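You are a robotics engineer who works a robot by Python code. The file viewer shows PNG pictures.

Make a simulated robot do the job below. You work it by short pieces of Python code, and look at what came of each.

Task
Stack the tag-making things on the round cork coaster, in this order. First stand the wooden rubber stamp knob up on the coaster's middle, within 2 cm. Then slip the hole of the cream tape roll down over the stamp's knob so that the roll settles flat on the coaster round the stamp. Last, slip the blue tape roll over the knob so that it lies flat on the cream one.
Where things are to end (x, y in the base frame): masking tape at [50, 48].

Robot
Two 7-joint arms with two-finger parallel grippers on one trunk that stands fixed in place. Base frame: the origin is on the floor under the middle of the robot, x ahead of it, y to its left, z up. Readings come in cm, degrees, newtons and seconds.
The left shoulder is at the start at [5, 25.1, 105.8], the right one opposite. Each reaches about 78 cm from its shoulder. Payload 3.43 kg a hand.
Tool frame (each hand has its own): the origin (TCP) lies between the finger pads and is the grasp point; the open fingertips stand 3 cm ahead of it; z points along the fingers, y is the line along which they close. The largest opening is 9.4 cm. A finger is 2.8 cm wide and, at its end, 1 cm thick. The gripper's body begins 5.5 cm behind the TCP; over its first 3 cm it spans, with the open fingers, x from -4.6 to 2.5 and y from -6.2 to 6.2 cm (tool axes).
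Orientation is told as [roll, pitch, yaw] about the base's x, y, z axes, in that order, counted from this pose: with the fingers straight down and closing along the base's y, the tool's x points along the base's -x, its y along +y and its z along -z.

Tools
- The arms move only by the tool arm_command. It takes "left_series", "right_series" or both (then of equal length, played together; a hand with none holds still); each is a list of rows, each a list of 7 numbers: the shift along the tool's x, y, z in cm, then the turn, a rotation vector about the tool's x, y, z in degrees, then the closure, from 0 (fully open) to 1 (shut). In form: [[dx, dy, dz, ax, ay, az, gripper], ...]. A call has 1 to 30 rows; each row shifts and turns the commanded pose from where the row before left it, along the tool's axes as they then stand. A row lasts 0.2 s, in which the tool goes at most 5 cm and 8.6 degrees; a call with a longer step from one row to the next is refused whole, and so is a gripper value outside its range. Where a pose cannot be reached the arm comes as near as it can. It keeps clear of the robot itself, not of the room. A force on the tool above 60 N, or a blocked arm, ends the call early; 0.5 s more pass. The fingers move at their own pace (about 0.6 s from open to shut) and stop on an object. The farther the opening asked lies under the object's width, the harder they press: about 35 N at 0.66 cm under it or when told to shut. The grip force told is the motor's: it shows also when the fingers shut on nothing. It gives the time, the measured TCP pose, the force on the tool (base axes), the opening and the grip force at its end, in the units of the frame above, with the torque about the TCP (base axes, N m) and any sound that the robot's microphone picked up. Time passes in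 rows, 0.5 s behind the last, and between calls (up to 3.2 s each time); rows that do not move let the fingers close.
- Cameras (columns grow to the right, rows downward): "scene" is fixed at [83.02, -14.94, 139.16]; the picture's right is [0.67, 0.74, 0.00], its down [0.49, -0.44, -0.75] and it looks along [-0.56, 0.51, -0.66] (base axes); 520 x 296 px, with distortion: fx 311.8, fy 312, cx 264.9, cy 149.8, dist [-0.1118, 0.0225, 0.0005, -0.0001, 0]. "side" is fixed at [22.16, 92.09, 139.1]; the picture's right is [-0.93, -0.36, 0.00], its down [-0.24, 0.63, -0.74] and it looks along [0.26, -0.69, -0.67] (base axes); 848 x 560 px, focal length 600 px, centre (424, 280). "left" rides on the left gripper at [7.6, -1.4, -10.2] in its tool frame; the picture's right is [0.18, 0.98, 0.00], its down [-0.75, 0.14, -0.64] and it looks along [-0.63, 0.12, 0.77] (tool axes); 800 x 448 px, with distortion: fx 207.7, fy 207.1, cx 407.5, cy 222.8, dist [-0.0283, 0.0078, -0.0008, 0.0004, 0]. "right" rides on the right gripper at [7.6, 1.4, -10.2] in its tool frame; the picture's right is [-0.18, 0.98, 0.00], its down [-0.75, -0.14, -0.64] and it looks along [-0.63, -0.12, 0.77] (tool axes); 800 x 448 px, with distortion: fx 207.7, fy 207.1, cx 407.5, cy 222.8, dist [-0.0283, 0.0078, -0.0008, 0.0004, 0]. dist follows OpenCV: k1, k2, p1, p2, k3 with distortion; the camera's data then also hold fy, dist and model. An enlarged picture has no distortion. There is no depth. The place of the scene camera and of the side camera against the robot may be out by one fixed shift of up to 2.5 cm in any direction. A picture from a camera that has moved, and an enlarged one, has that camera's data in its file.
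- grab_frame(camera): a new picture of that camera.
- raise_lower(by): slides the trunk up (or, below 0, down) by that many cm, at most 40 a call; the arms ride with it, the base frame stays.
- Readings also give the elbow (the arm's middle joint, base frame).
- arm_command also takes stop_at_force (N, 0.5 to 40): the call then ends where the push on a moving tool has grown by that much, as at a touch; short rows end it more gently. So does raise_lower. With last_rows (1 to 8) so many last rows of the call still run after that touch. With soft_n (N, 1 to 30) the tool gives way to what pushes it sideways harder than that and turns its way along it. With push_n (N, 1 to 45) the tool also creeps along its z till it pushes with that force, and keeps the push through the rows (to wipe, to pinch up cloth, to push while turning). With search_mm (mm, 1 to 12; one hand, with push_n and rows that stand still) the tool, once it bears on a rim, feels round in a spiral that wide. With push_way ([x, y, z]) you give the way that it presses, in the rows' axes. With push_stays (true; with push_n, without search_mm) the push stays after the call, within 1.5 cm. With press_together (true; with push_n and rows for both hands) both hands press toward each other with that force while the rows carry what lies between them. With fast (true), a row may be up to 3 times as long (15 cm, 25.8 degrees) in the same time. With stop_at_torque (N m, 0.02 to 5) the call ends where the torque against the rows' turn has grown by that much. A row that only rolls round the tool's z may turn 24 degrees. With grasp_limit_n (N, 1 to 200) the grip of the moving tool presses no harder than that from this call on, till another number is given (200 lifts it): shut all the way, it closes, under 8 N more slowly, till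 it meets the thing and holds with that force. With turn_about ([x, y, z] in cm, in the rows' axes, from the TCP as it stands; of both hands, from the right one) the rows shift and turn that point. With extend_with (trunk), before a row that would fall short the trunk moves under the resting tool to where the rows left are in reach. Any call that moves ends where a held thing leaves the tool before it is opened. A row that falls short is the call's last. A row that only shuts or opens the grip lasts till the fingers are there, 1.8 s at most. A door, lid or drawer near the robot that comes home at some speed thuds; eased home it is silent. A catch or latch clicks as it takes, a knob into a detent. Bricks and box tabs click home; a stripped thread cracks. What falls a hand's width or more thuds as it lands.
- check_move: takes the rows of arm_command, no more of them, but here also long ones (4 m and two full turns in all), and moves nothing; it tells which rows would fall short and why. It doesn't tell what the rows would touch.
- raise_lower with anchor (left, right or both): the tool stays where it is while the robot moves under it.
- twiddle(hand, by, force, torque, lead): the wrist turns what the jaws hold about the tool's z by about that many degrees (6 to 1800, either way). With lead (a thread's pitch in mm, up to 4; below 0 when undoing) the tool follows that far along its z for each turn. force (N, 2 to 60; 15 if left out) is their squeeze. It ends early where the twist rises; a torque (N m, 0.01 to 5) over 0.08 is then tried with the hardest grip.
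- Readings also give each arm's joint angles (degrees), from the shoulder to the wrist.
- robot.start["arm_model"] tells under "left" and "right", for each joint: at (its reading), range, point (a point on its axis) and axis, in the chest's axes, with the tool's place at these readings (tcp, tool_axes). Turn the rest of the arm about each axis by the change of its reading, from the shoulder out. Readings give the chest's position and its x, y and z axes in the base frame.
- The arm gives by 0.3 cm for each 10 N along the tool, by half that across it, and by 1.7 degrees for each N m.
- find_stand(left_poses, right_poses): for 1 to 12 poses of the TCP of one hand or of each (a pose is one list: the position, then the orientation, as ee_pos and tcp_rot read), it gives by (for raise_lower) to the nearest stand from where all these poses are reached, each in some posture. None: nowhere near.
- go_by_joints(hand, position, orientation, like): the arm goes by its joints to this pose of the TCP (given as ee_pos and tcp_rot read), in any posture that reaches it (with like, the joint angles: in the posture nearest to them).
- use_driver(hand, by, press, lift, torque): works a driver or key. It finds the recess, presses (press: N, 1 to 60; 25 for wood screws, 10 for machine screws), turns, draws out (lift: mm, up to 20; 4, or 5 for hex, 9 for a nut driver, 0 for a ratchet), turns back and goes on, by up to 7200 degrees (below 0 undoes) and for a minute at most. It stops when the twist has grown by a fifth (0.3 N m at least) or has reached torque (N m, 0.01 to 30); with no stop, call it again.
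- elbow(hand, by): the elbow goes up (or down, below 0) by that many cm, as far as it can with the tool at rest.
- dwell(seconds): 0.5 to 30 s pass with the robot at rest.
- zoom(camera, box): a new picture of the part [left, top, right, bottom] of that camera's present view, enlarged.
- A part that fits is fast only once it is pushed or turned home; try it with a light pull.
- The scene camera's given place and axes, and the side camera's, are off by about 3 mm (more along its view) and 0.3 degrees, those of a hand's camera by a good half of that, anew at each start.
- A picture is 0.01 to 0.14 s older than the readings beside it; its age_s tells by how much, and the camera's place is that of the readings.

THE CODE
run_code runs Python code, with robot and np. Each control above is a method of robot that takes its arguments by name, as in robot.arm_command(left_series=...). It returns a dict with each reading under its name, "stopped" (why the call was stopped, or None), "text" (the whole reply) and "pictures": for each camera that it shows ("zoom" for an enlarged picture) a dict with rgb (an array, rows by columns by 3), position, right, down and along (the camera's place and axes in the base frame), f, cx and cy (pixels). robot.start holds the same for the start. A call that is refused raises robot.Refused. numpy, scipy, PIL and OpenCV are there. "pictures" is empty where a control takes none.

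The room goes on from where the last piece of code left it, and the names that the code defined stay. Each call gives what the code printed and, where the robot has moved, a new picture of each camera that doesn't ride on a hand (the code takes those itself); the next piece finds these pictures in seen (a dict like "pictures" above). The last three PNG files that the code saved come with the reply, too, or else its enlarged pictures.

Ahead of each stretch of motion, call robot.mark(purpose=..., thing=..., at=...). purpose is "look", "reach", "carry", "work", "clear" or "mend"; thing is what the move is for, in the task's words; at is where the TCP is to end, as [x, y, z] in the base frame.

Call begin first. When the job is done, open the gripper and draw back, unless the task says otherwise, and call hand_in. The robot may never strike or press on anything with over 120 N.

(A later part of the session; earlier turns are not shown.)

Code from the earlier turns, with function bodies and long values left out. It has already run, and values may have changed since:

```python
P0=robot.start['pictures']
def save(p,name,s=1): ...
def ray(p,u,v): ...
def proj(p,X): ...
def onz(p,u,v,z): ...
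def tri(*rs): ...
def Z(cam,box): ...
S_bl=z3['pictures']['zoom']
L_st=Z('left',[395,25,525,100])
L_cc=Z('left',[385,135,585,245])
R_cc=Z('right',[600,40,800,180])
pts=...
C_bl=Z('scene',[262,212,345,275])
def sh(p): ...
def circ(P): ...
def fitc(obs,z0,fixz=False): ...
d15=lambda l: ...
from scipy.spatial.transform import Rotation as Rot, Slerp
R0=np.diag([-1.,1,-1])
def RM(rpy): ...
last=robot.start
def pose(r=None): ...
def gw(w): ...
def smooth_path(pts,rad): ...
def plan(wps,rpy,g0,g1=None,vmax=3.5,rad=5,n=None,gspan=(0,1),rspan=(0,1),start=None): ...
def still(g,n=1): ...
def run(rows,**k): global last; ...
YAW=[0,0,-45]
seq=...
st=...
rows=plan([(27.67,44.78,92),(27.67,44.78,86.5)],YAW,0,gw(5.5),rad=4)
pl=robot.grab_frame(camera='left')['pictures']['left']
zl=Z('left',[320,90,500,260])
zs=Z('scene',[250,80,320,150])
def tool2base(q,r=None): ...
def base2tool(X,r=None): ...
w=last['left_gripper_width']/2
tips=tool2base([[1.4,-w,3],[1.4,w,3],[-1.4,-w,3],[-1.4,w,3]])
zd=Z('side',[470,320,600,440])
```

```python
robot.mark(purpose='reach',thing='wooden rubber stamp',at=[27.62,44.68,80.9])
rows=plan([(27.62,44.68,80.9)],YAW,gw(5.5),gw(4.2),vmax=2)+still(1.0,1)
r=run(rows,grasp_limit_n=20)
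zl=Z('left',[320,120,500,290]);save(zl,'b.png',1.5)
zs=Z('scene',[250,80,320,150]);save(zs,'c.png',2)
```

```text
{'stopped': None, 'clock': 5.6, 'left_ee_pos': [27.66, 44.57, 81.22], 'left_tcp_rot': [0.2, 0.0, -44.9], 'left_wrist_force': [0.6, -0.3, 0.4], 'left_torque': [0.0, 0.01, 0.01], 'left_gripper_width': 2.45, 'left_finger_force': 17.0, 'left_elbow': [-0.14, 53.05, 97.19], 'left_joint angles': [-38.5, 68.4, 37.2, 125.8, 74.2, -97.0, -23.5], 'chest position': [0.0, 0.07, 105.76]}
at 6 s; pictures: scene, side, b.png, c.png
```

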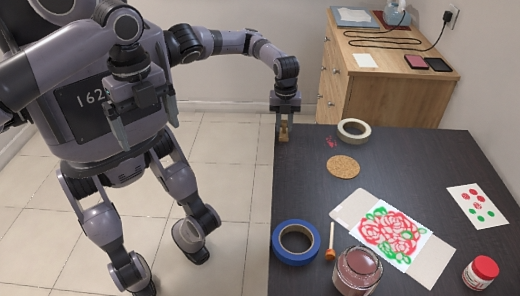

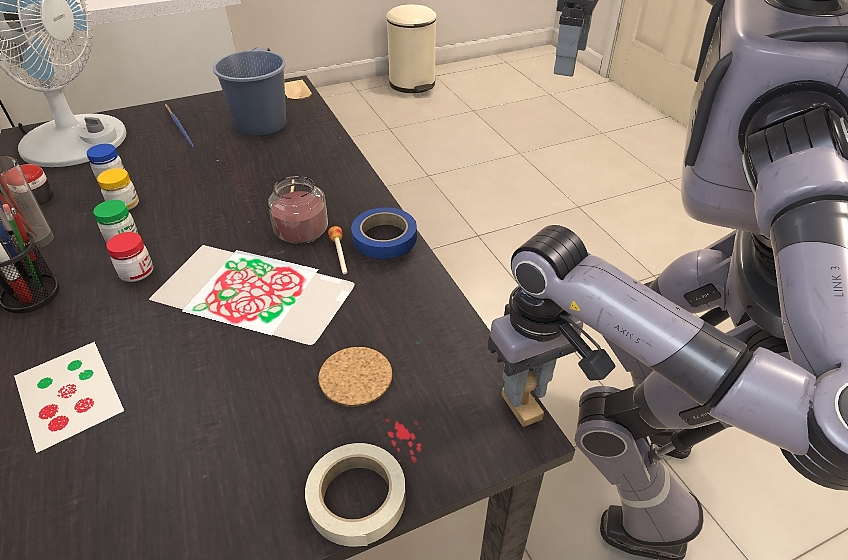

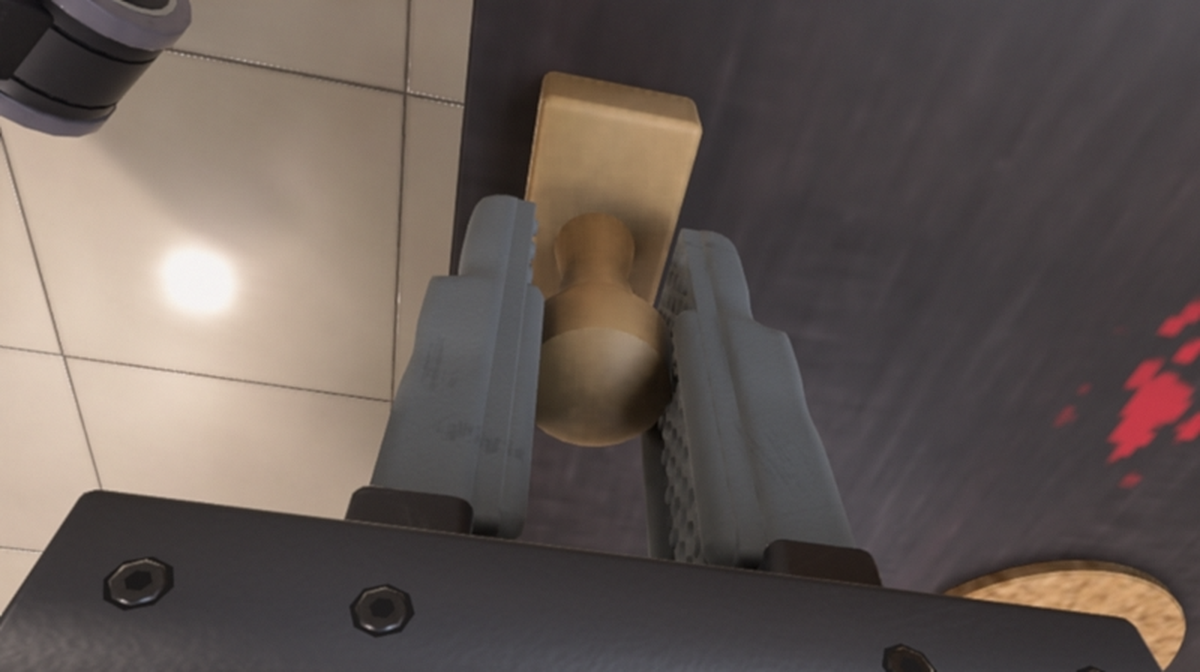

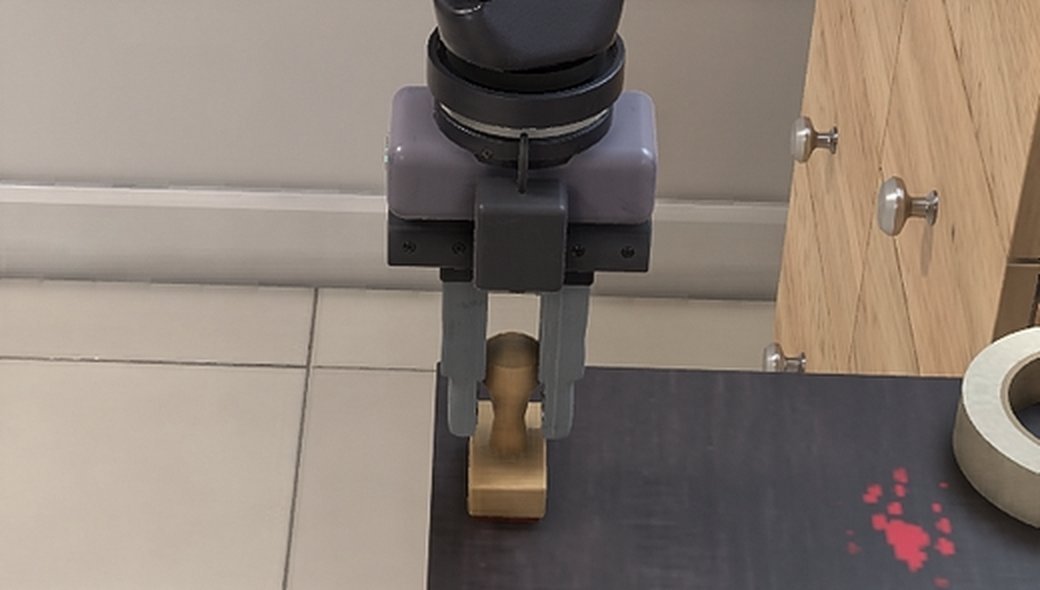

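```python
cmd=(np.array([27.64,44.64,81.1]),RM([0.15,0.1,-45]))
def go(wps,g0,g1=None,rpy=YAW,extra=[],pre=[],kw={},**k):
    global cmd
    rows=pre+plan(wps,rpy,g0,g1,start=cmd,**k)+extra
    r=run(rows,**kw)
    cmd=(np.array(wps[-1],float),RM(rpy)) if not r['stopped'] else (pose()[0],RM(rpy))
    return r
robot.mark(purpose='carry',thing='wooden rubber stamp',at=[50.2,47.6,81.6])
r=go([(27.64,44.64,87),(50.2,47.6,87),(50.2,47.6,82.8)],1.0,rad=4,vmax=3.5)
zl=Z('left',[320,120,500,290]);save(zl,'a.png',1.5)
zs=Z('scene',[310,125,380,190]);save(zs,'b.png',2)
zd=Z('side',[295,320,415,420]);save(zd,'c.png')
```

```text
{'stopped': None, 'clock': 8.7, 'left_ee_pos': [50.24, 47.54, 82.68], 'left_tcp_rot': [0.0, 0.2, -45.0], 'left_wrist_force': [0.2, -1.6, 0.9], 'left_torque': [0.01, -0.01, -0.01], 'left_gripper_width': 2.45, 'left_finger_force': 17.4, 'left_elbow': [23.6, 47.04, 113.24], 'left_joint angles': [-63.9, 130.0, 33.3, 68.8, 121.0, -64.9, -41.7], 'chest position': [0.01, 0.07, 105.72]}
at 9 s; pictures: scene, side, a.png, b.png, c.png
```

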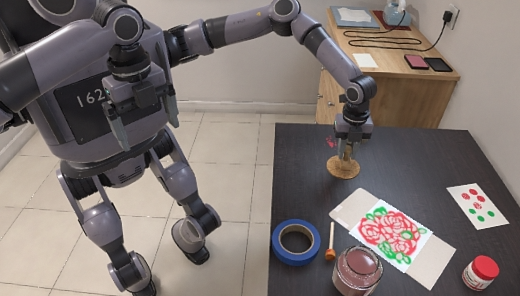

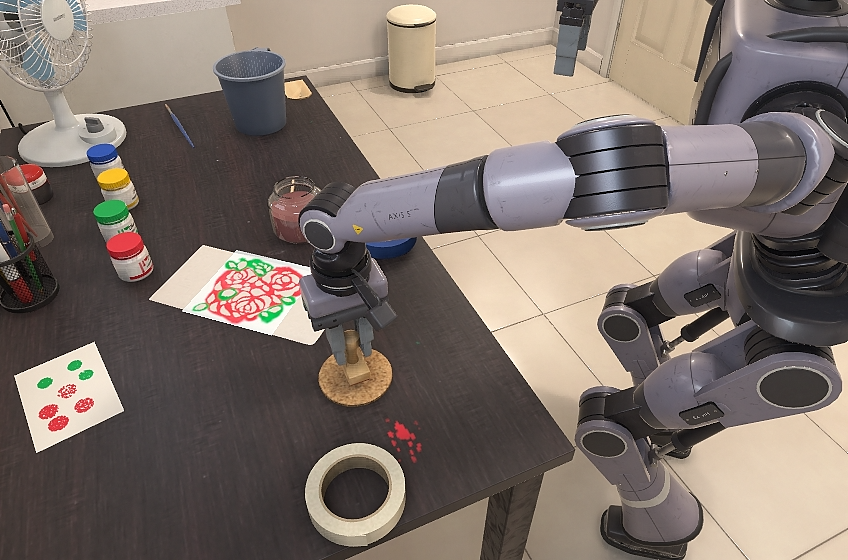

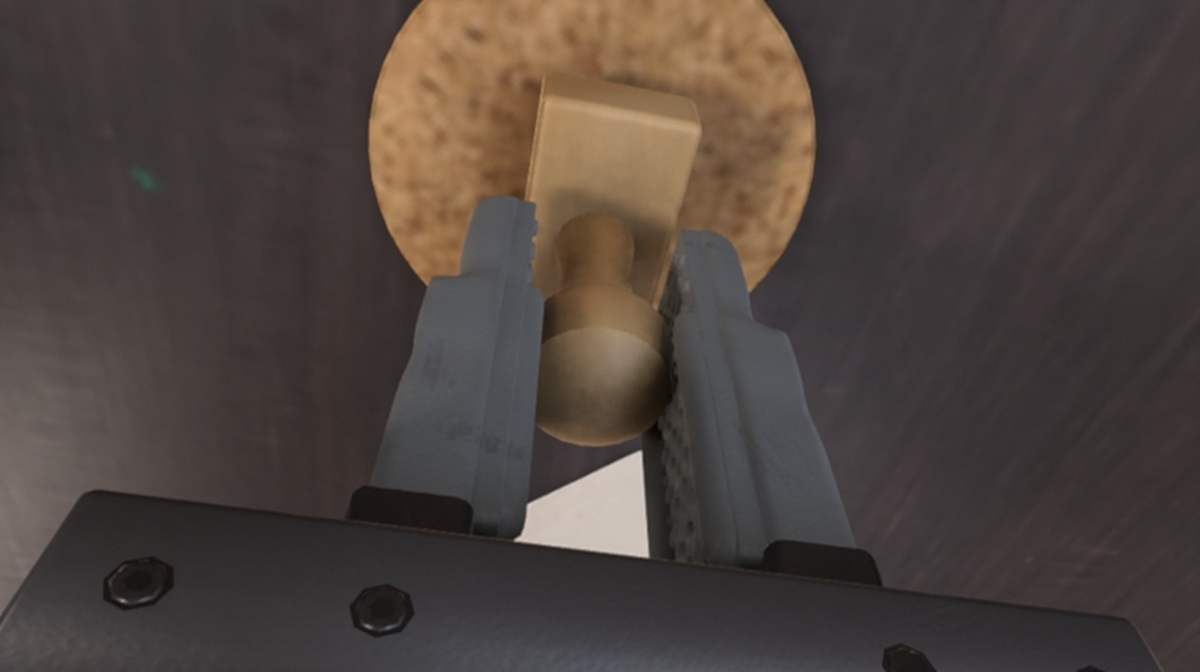

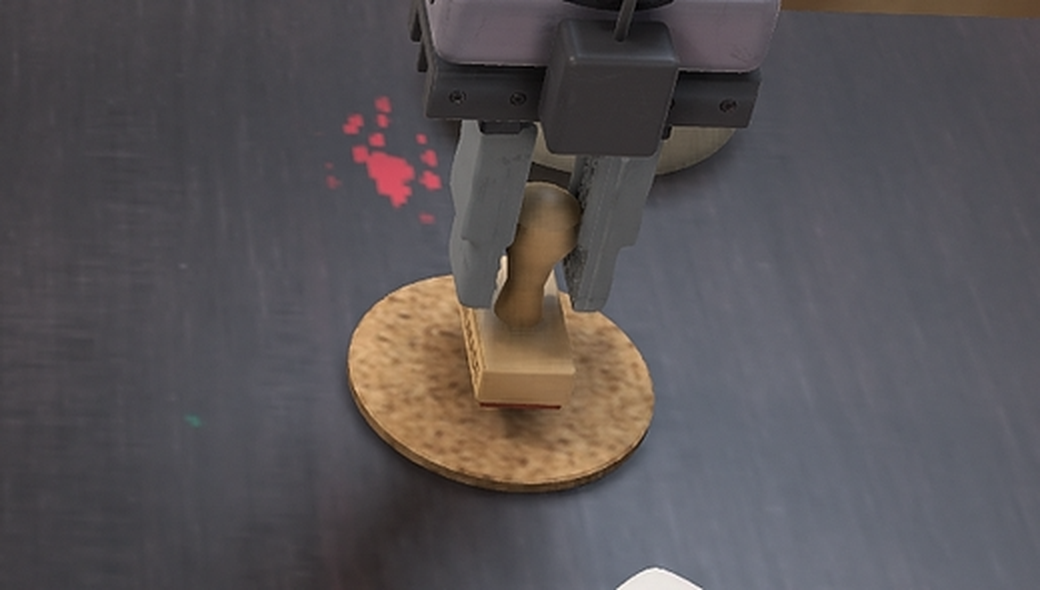

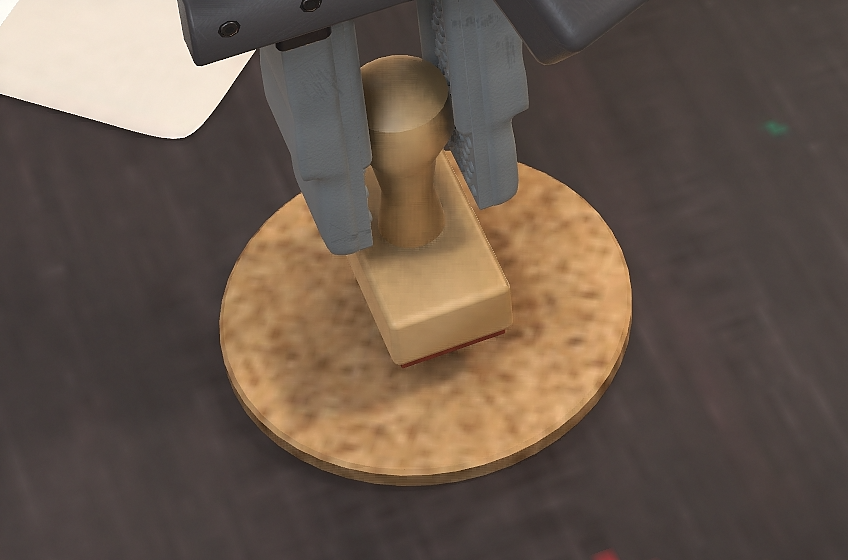

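```python
d2=lambda l:[(u/2,v/2) for u,v in l]
print('coaster L',fitc([(zl,d15([(369,140),(420,2),(425,280),(815,135),(765,2),(755,288)]))],75.55,True))
print('coaster fixed',fitc([(sh(zd),[(220,320),(632,295),(410,476),(300,195),(525,165)]),(sh(zs),d2([(349,360),(450,275),(654,395),(525,484),(600,313)]))],75.4))
print('neck',fitc([(sh(zd),[(381,225),(412,248),(445,220)]),(sh(zs),d2([(495,310),(520,329),(543,315)]))],78.2))
print(tri(ray(sh(zd),393,326),ray(zl,700/1.5,126/1.5)),tri(ray(sh(zd),511,288),ray(zl,541/1.5,92/1.5)))
```

```text
coaster L (array([50.25, 47.35, 75.55,  5.02]), np.float64(0.018528571471584168))
coaster fixed (array([50.04, 47.71, 75.22,  4.99]), np.float64(0.08684786951557931))
neck (array([50.21, 47.65, 78.18,  0.77]), np.float64(0.10888923478173393))
(array([49.57, 50.16, 77.72]), [0.1815723217131582, 0.18157232171316434]) (array([47.54, 47.9 , 77.29]), [0.08977885123090378, 0.08977885123088968])
at 9 s; pictures: none, as the robot has not moved
```

```python
robot.mark(purpose='carry',thing='wooden rubber stamp',at=[50.1,47.6,81.6])
r=go([(50.1,47.6,81.5)],1.0,n=6,kw=dict(stop_at_force=3))
zs=Z('scene',[310,125,380,190]);save(zs,'b.png',2)
zd=Z('side',[295,320,415,420]);save(zd,'c.png')
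```

```text
{'stopped': "stopped in row 6 (left hand): the force on the tool changed by as much as was asked; the commanded pose now lies on the row's line, as far along as the tool got", 'clock': 10.6, 'left_ee_pos': [50.05, 47.36, 81.64], 'left_tcp_rot': [0.1, 0.1, -45.0], 'left_wrist_force': [0.1, 0.3, 0.9], 'left_torque': [-0.02, -0.01, -0.01], 'left_gripper_width': 2.45, 'left_finger_force': 17.2, 'left_elbow': [23.7, 47.26, 112.8], 'left_joint angles': [-65.2, 129.9, 33.3, 68.8, 120.8, -63.6, -41.6], 'chest position': [0.0, 0.07, 105.72]}
at 11 s; pictures: scene, side, b.png, c.png
```

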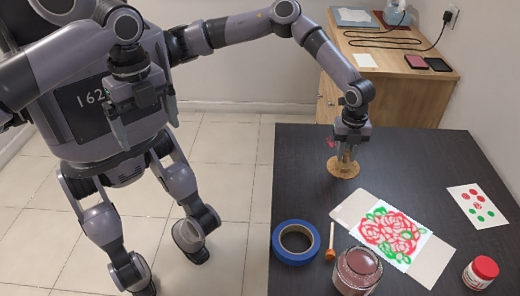

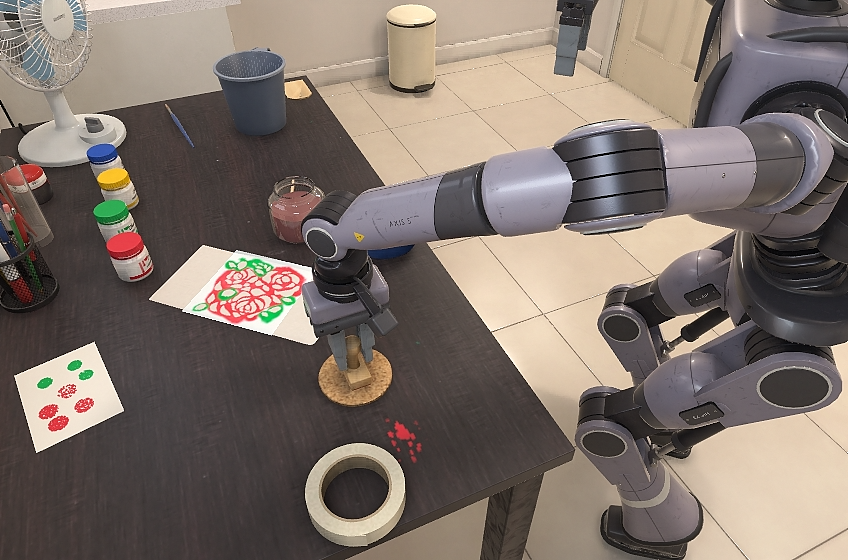

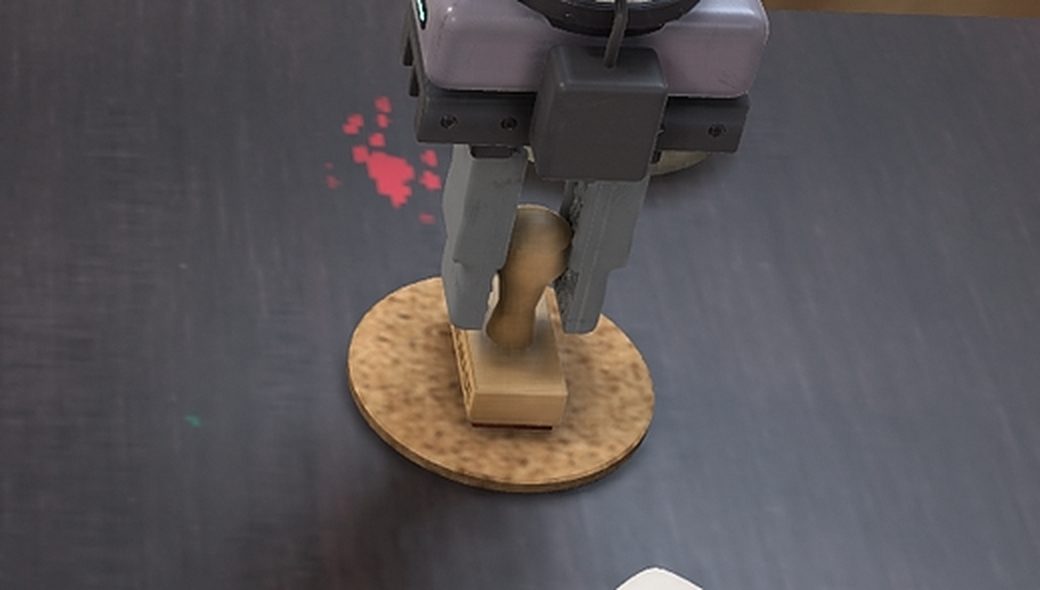

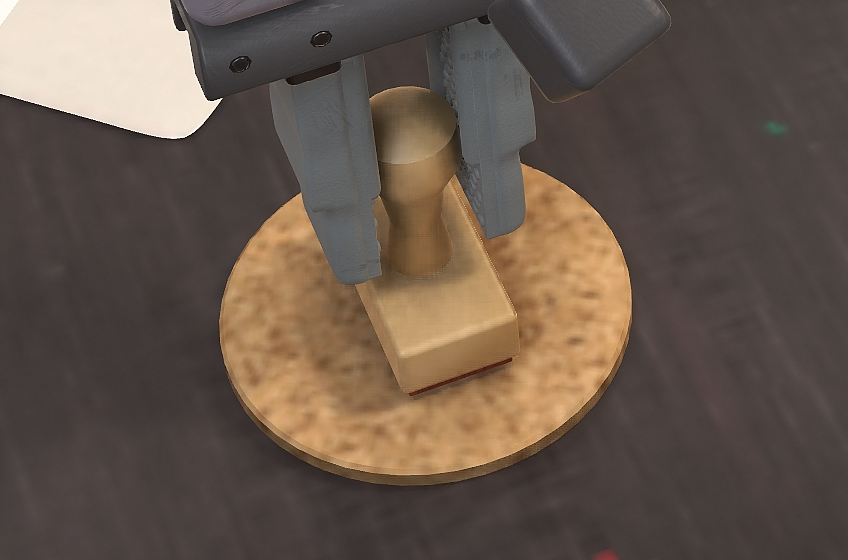

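```python
cmd=(np.array([50.08,47.5,81.62]),RM(YAW))
ey=np.array([np.sqrt(.5),np.sqrt(.5),0]);ex=np.array([-np.sqrt(.5),np.sqrt(.5),0])
G=gw(4.6)
robot.mark(purpose='clear',thing='wooden rubber stamp',at=[50.08,47.5,81.62])
r=run(still(G,1))
gp=np.array([42.4,63.4,82.5])-4.62*ey
wps=[(50.08,47.5,89.5),(gp[0],gp[1],88),gp]
print(robot.check_move(left_series=plan(wps,YAW,G,start=cmd,rad=3))['text'])
zs=Z('scene',[310,125,380,190]);save(zs,'b.png',2)
if r['left_gripper_width']>4:
    robot.mark(purpose='reach',thing='cream tape roll',at=[gp[0],gp[1],78.6])
    r=go(wps,G,rad=3,vmax=3)
    pl=robot.grab_frame(camera='left')['pictures']['left']
    zl=Z('left',[350,110,550,280]);save(zl,'a.png',1.5)
    zs=Z('scene',[310,90,385,185]);save(zs,'b.png',2)
    zd=Z('side',[285,410,445,560]);save(zd,'c.png')
```

```text
{'stopped': None, 'clock': 11.3, 'left_ee_pos': [50.05, 47.36, 81.63], 'left_tcp_rot': [0.0, 0.1, -45.0], 'left_wrist_force': [-0.2, 0.4, -0.1], 'left_torque': [-0.01, 0.0, 0.0], 'left_gripper_width': 4.58, 'left_finger_force': 0.1, 'left_elbow': [23.7, 47.26, 112.8], 'left_joint angles': [-65.2, 129.9, 33.3, 68.9, 120.8, -63.6, -41.6], 'chest position': [0.0, 0.07, 105.72]}
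every row is in reach
{'stopped': None, 'clock': 14.4, 'left_ee_pos': [39.12, 60.13, 82.5], 'left_tcp_rot': [0.0, 0.2, -45.0], 'left_wrist_force': [-0.3, 0.4, 0.6], 'left_torque': [-0.01, 0.0, 0.02], 'left_gripper_width': 4.58, 'left_finger_force': 0.1, 'left_elbow': [12.7, 53.39, 110.54], 'left_joint angles': [-46.0, 105.7, 23.0, 74.0, 107.9, -70.6, -54.9], 'chest position': [0.0, 0.07, 105.72]}
at 14 s; pictures: scene, side, a.png, b.png, c.png
```

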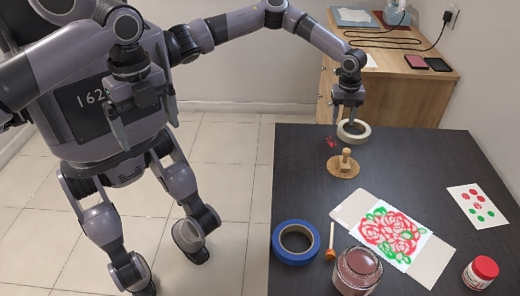

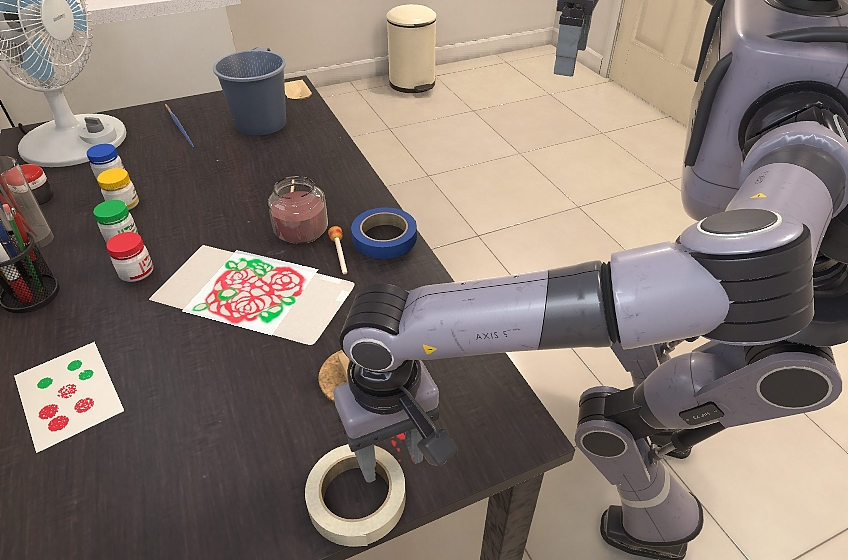

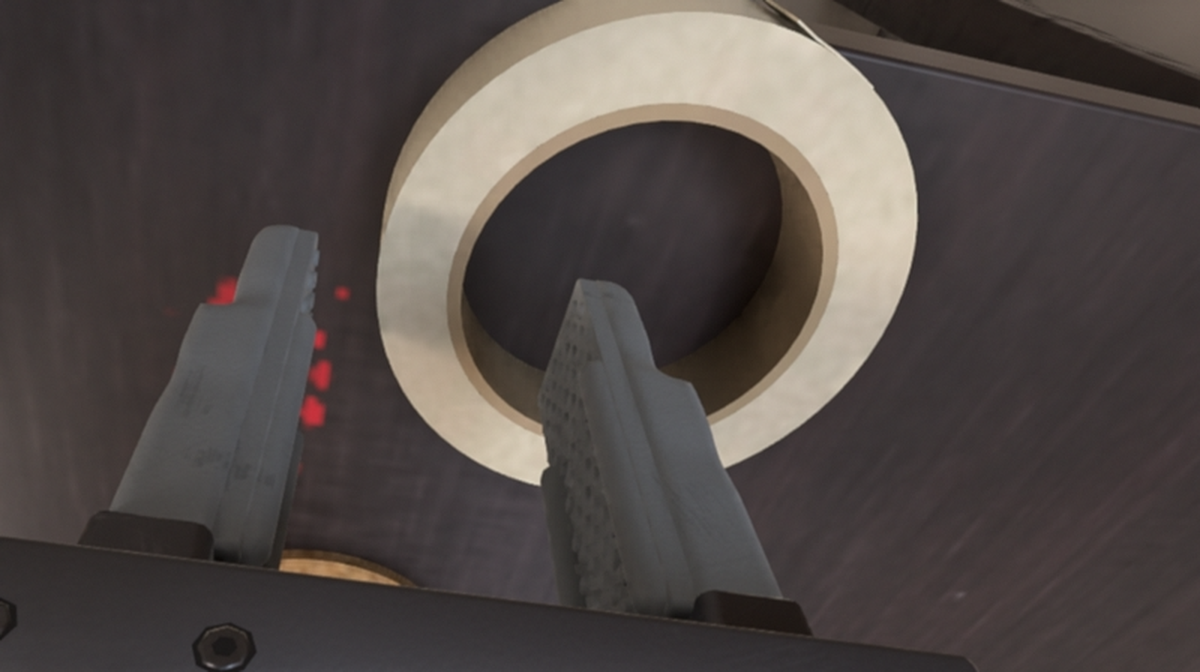

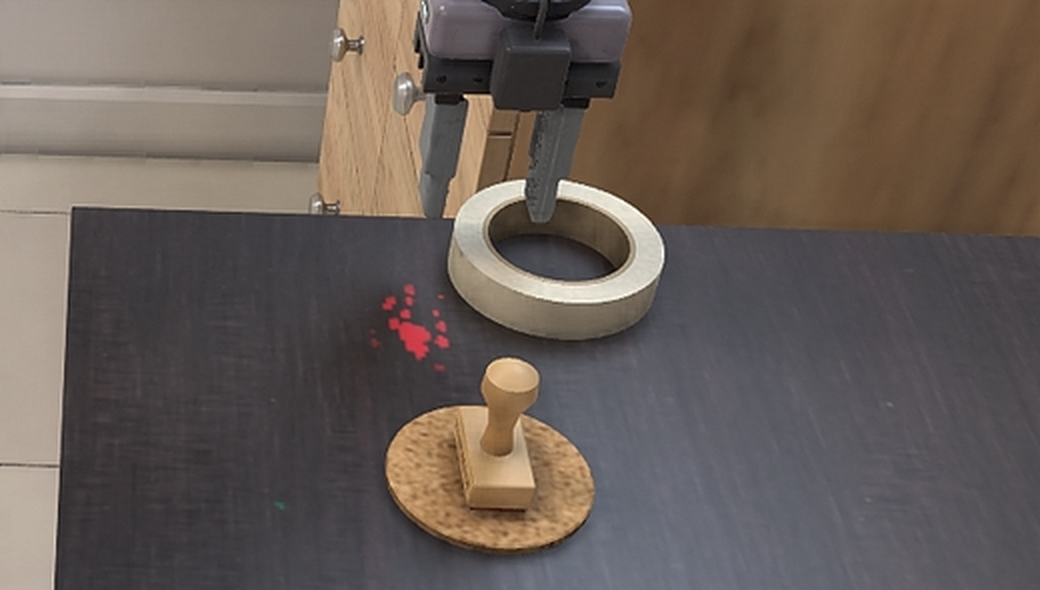

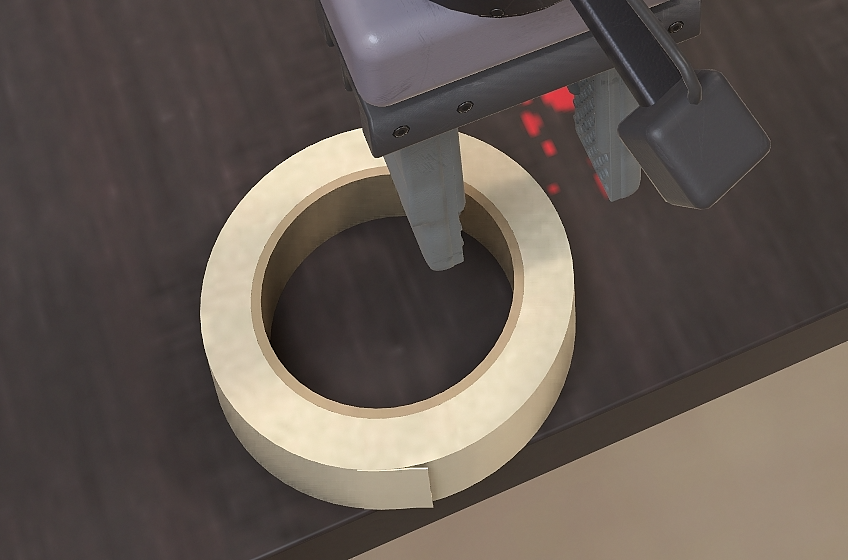

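```python
inn=d15([(462,300),(500,202),(570,146),(670,120),(760,145),(823,255),(790,343),(712,413),(490,383)])
out=d15([(377,295),(420,155),(530,55),(690,12),(870,90),(917,215),(870,350),(735,463),(535,484),(425,420)])
for z in (77.3,77.5,77.7):
    print(z,fitc([(zl,inn)],z,True),fitc([(zl,out)],z,True))
w=last['left_gripper_width']/2
tips=tool2base([[1.3,-w,3],[1.3,w,3],[-1.3,-w,3],[-1.3,w,3]])
print(proj(zl,tips)*1.5, proj(sh(zs),tips)*2,proj(sh(zd),tips))
for uv in [(318,235),(579,279),(539,400)]: print(base2tool(onz(zl,uv[0]/1.5,uv[1]/1.5,79.5)))
```

```text
77.3 (array([42.7 , 63.28, 77.3 ,  3.87]), np.float64(0.01942570174220324)) (array([42.72, 63.25, 77.3 ,  5.74]), np.float64(0.014449569652237357))
77.5 (array([42.58, 63.29, 77.5 ,  3.82]), np.float64(0.019177924934267114)) (array([42.59, 63.27, 77.5 ,  5.66]), np.float64(0.014265263916876915))
77.7 (array([42.45, 63.31, 77.7 ,  3.77]), np.float64(0.01893014812633131)) (array([42.47, 63.29, 77.7 ,  5.59]), np.float64(0.014080958181517235))
[[312.86 218.64]
 [563.42 262.24]
 [300.78 341.81]
 [526.63 376.95]] [[431.04 187.95]
 [516.08 190.35]
 [436.81 216.52]
 [523.51 219.01]] [[610.49 193.55]
 [467.28 251.  ]
 [576.66 124.45]
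 [436.49 178.98]]
[[ 1.01 -2.17  3.  ]]
[[1.02 2.67 3.  ]]
[[-1.81  2.69  2.99]]
at 14 s; pictures: none, as the robot has not moved
```

```python
gp=np.array([39.13,60.13,78.65])-0.18*ey+0.15*ex
robot.mark(purpose='reach',thing='cream tape roll',at=list(map(float,gp)))
r=go([gp],G,gw(3.8),vmax=1.6,extra=still(1.0,1),kw=dict(grasp_limit_n=30))
zl=Z('left',[350,90,580,280]);save(zl,'a.png',1.5)
zs=Z('scene',[310,90,385,185]);save(zs,'b.png',2)
zd=Z('side',[285,410,445,560]);save(zd,'c.png')
zl_grip=zl;r_grip=r
```

```text
{'stopped': None, 'clock': 16.7, 'left_ee_pos': [38.91, 60.07, 78.77], 'left_tcp_rot': [0.1, 0.1, -45.0], 'left_wrist_force': [-0.9, 0.4, 0.6], 'left_torque': [-0.04, 0.0, 0.03], 'left_gripper_width': 1.88, 'left_finger_force': 27.3, 'left_elbow': [13.78, 53.59, 109.96], 'left_joint angles': [-53.4, 106.8, 23.2, 73.3, 110.3, -63.7, -55.6], 'chest position': [0.0, 0.07, 105.72]}
at 17 s; pictures: scene, side, a.png, b.png, c.png
```

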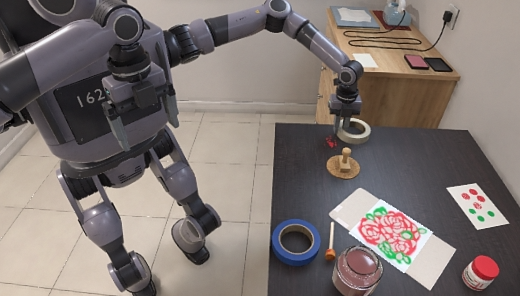

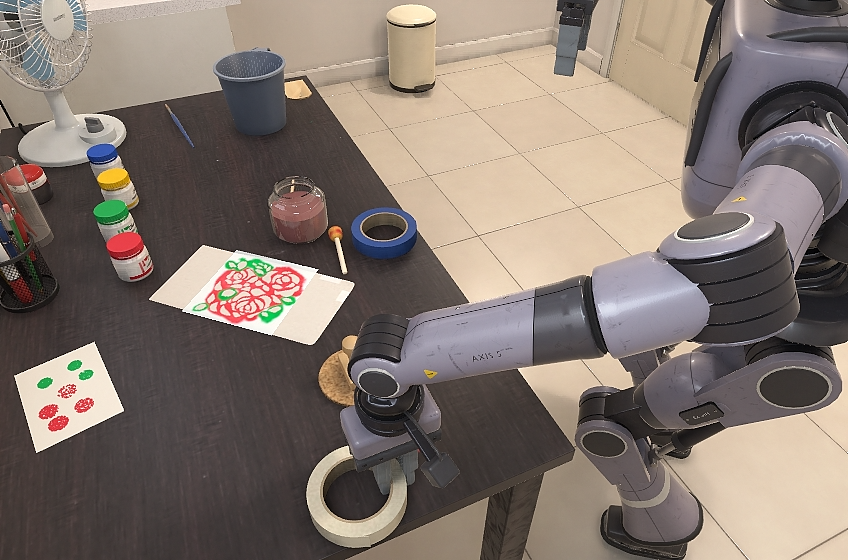

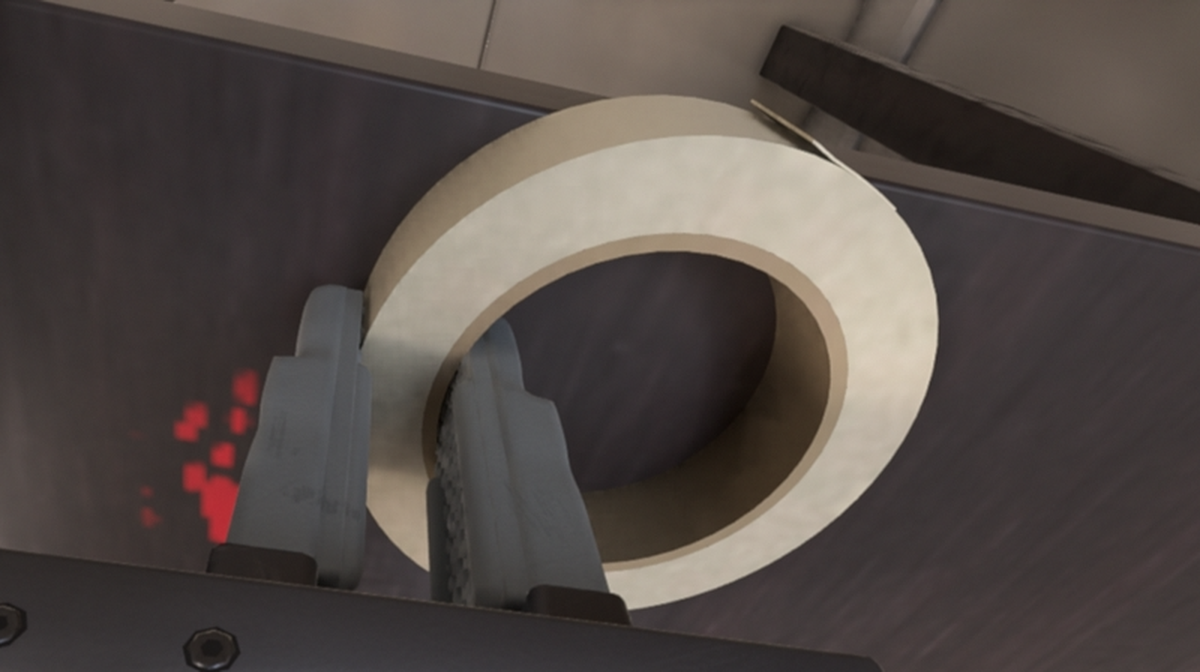

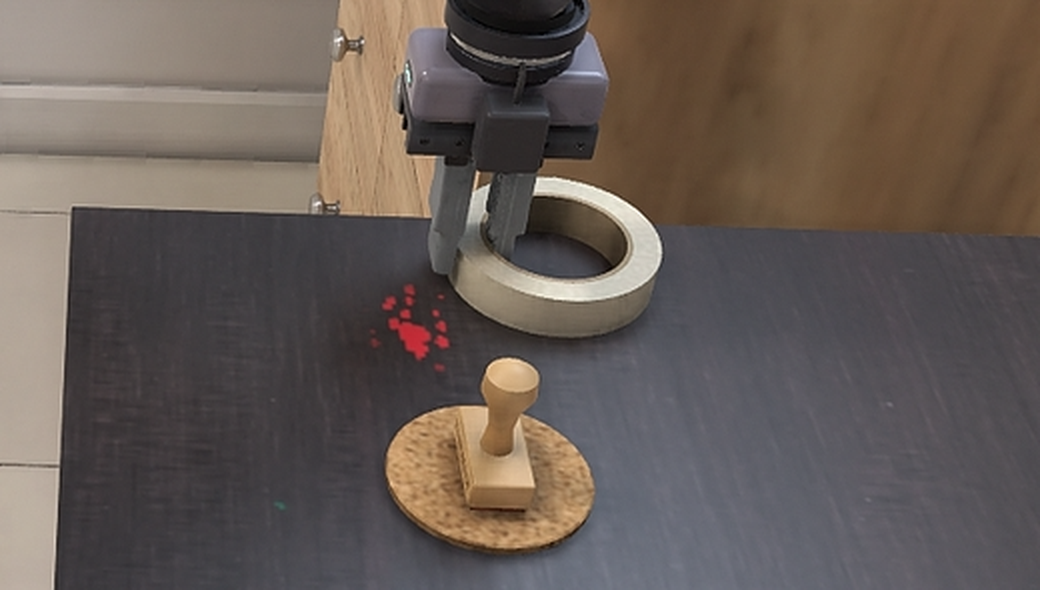

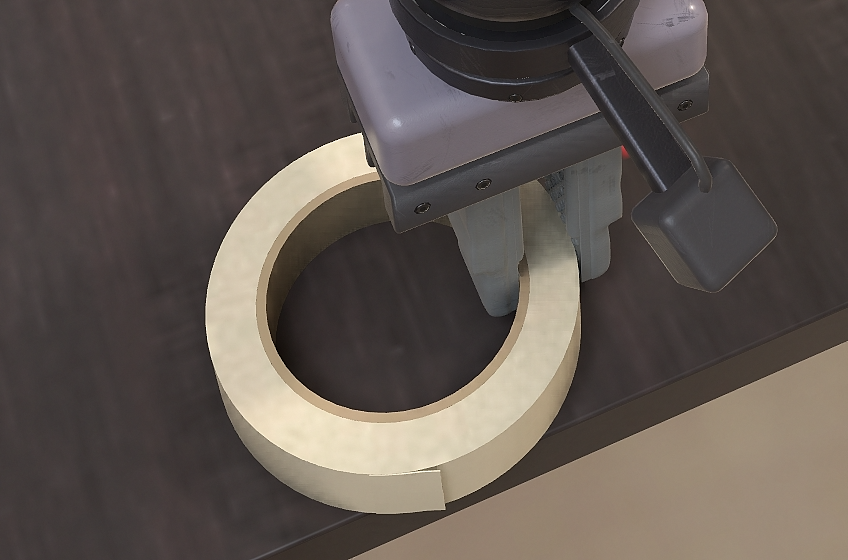

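```python
ST=np.array([50.05,47.48,0])
tp=ST-4.65*ey-0.1*ex
robot.mark(purpose='carry',thing='cream tape roll',at=[float(tp[0]),float(tp[1]),79.2])
r=go([(gp[0],gp[1],90),(tp[0],tp[1],90),(tp[0],tp[1],87.8)],1.0,rad=5,vmax=2.8)
zl=Z('left',[350,90,580,280]);save(zl,'a.png',1.5)
zs=Z('scene',[310,105,385,185]);save(zs,'b.png',2)
zd=Z('side',[285,275,425,415]);save(zd,'c.png')
```

```text
{'stopped': 'stopped in row 8 (left hand): the held thing left the tool; the commanded pose is now the measured one', 'clock': 18.9, 'left_ee_pos': [40.73, 56.61, 89.88], 'left_tcp_rot': [-0.1, 0.0, -44.9], 'left_wrist_force': [-0.5, -0.2, 0.9], 'left_torque': [-0.03, -0.01, 0.0], 'left_gripper_width': 0.0, 'left_finger_force': 13.3, 'left_elbow': [12.27, 53.15, 113.08], 'left_joint angles': [-35.5, 108.3, 24.1, 78.9, 107.3, -80.8, -48.3], 'chest position': [0.0, 0.07, 105.72]}
at 19 s; pictures: scene, side, a.png, b.png, c.png
```

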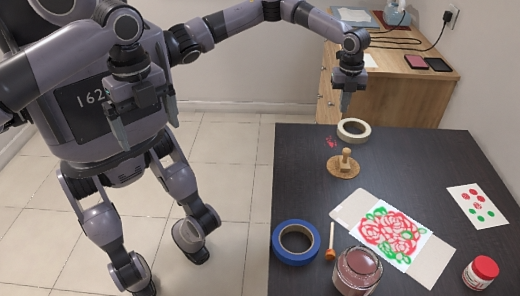

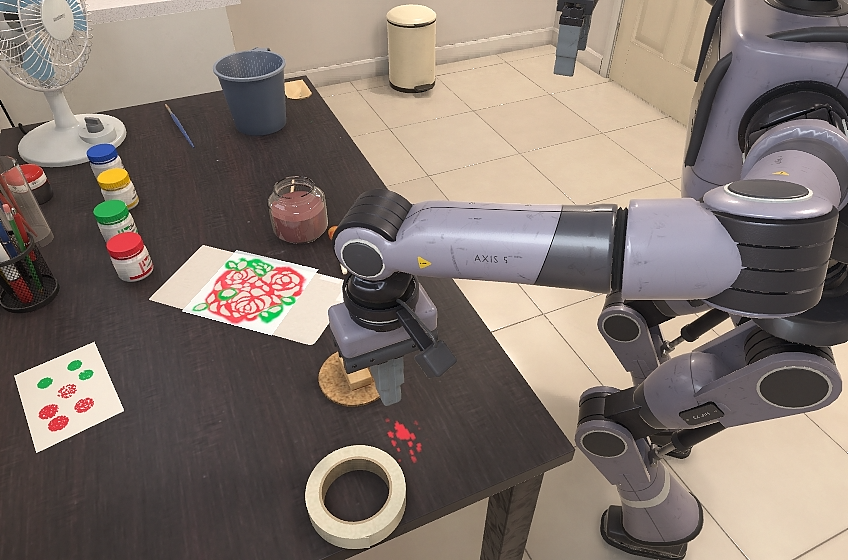

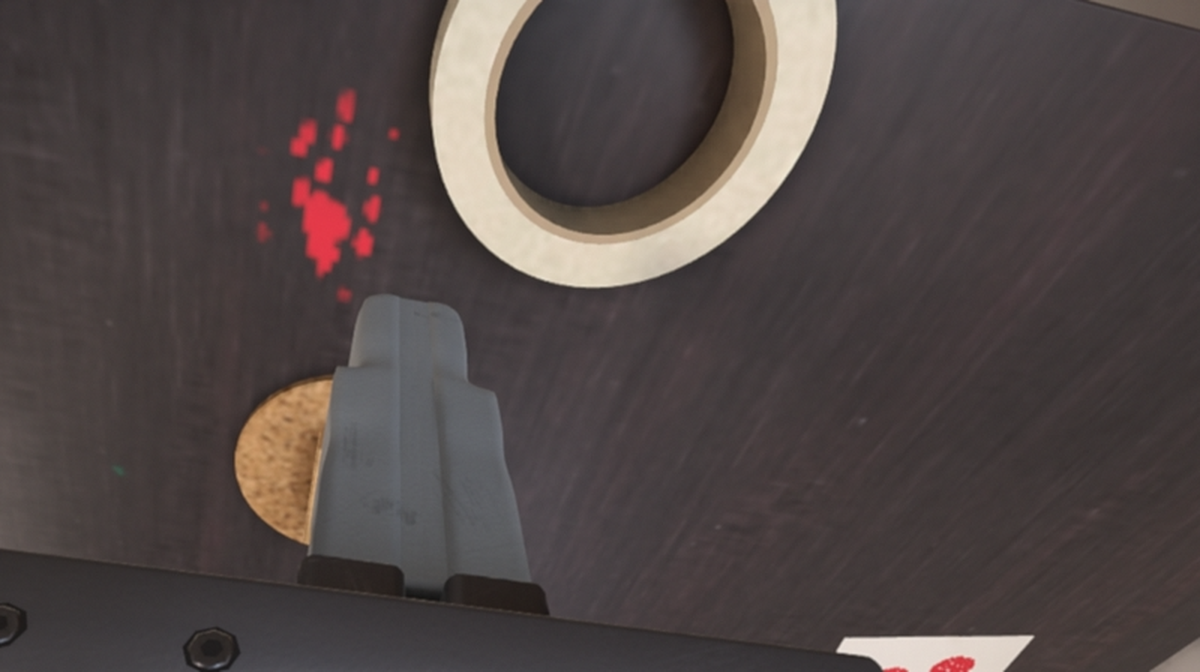

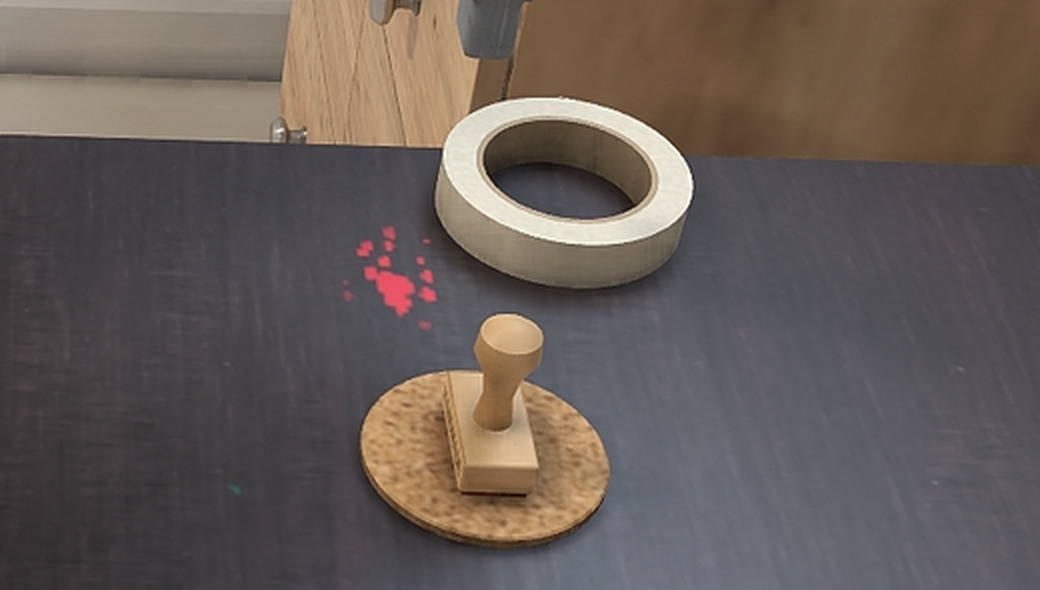

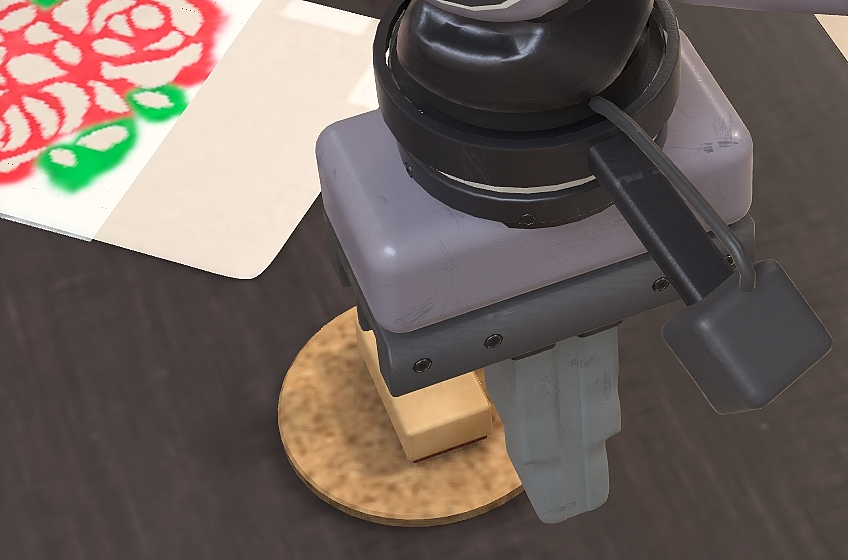

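```python
print(r['text']);print(r_grip['text'])
g=robot.grab_frame(camera='left');print(g['text'])
save(g['pictures']['left'],'a.png',1.5)
zs=Z('scene',[325,75,370,125]);save(zs,'b.png',2)
zd=Z('side',[285,410,445,560]);save(zd,'c.png')
```

```text
clock: 18.9
left_ee_pos: [40.73, 56.61, 89.88]
left_tcp_rot: [-0.1, 0.0, -44.9]
left_wrist_force: [-0.5, -0.2, 0.9]
left_torque: [-0.03, -0.01, 0.0]
left_gripper_width: 0.0
left_finger_force: 13.3
left_joint angles: [-35.5, 108.3, 24.1, 78.9, 107.3, -80.8, -48.3]
left_elbow: [12.27, 53.15, 113.08]
right_ee_pos: [34.14, 0.28, 106.06]
right_tcp_rot: [0.0, 0.0, 0.0]
right_wrist_force: [1.3, 1.0, -0.2]
right_torque: [-0.03, 0.02, -0.01]
right_gripper_width: 9.42
right_finger_force: 0.1
right_joint angles: [112.6, 8.5, -77.6, 93.1, -66.2, 103.4, -90.1]
right_elbow: [32.24, -27.71, 117.58]
left joints allow a turn about the tool's z of: [120.0, -240.0]
trunk travel left (down, up): [-27.3, 15.8]
chest position: [0.0, 0.07, 105.72]
chest axes: [[1.0, 0.0, 0.0], [0.0, 1.0, 0.0], [0.0, 0.0, 1.0]]
stopped in row 8 (left hand): the held thing left the tool; the commanded pose is now the measured one
clock: 16.7
left_ee_pos: [38.91, 60.07, 78.77]
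left_tcp_rot: [0.1, 0.1, -45.0]
left_wrist_force: [-0.9, 0.4, 0.6]
left_torque: [-0.04, 0.0, 0.03]
left_gripper_width: 1.88
left_finger_force: 27.3
left_joint angles: [-53.4, 106.8, 23.2, 73.3, 110.3, -63.7, -55.6]
left_elbow: [13.78, 53.59, 109.96]
right_ee_pos: [34.14, 0.28, 106.06]
right_tcp_rot: [0.0, 0.0, 0.0]
right_wrist_force: [-0.1, -0.9, -0.2]
right_torque: [-0.03, 0.01, 0.0]
right_gripper_width: 9.42
right_finger_force: 0.1
right_joint angles: [112.6, 8.5, -77.6, 93.1, -66.2, 103.4, -90.1]
right_elbow: [32.24, -27.71, 117.58]
left joints allow a turn about the tool's z of: [110.0, -250.0]
trunk travel left (down, up): [-27.3, 15.8]
chest position: [0.0, 0.07, 105.72]
chest axes: [[1.0, 0.0, 0.0001], [0.0, 1.0, 0.0], [-0.0001, 0.0, 1.0]]
taken
at 19 s; pictures: a.png, b.png, c.png
```

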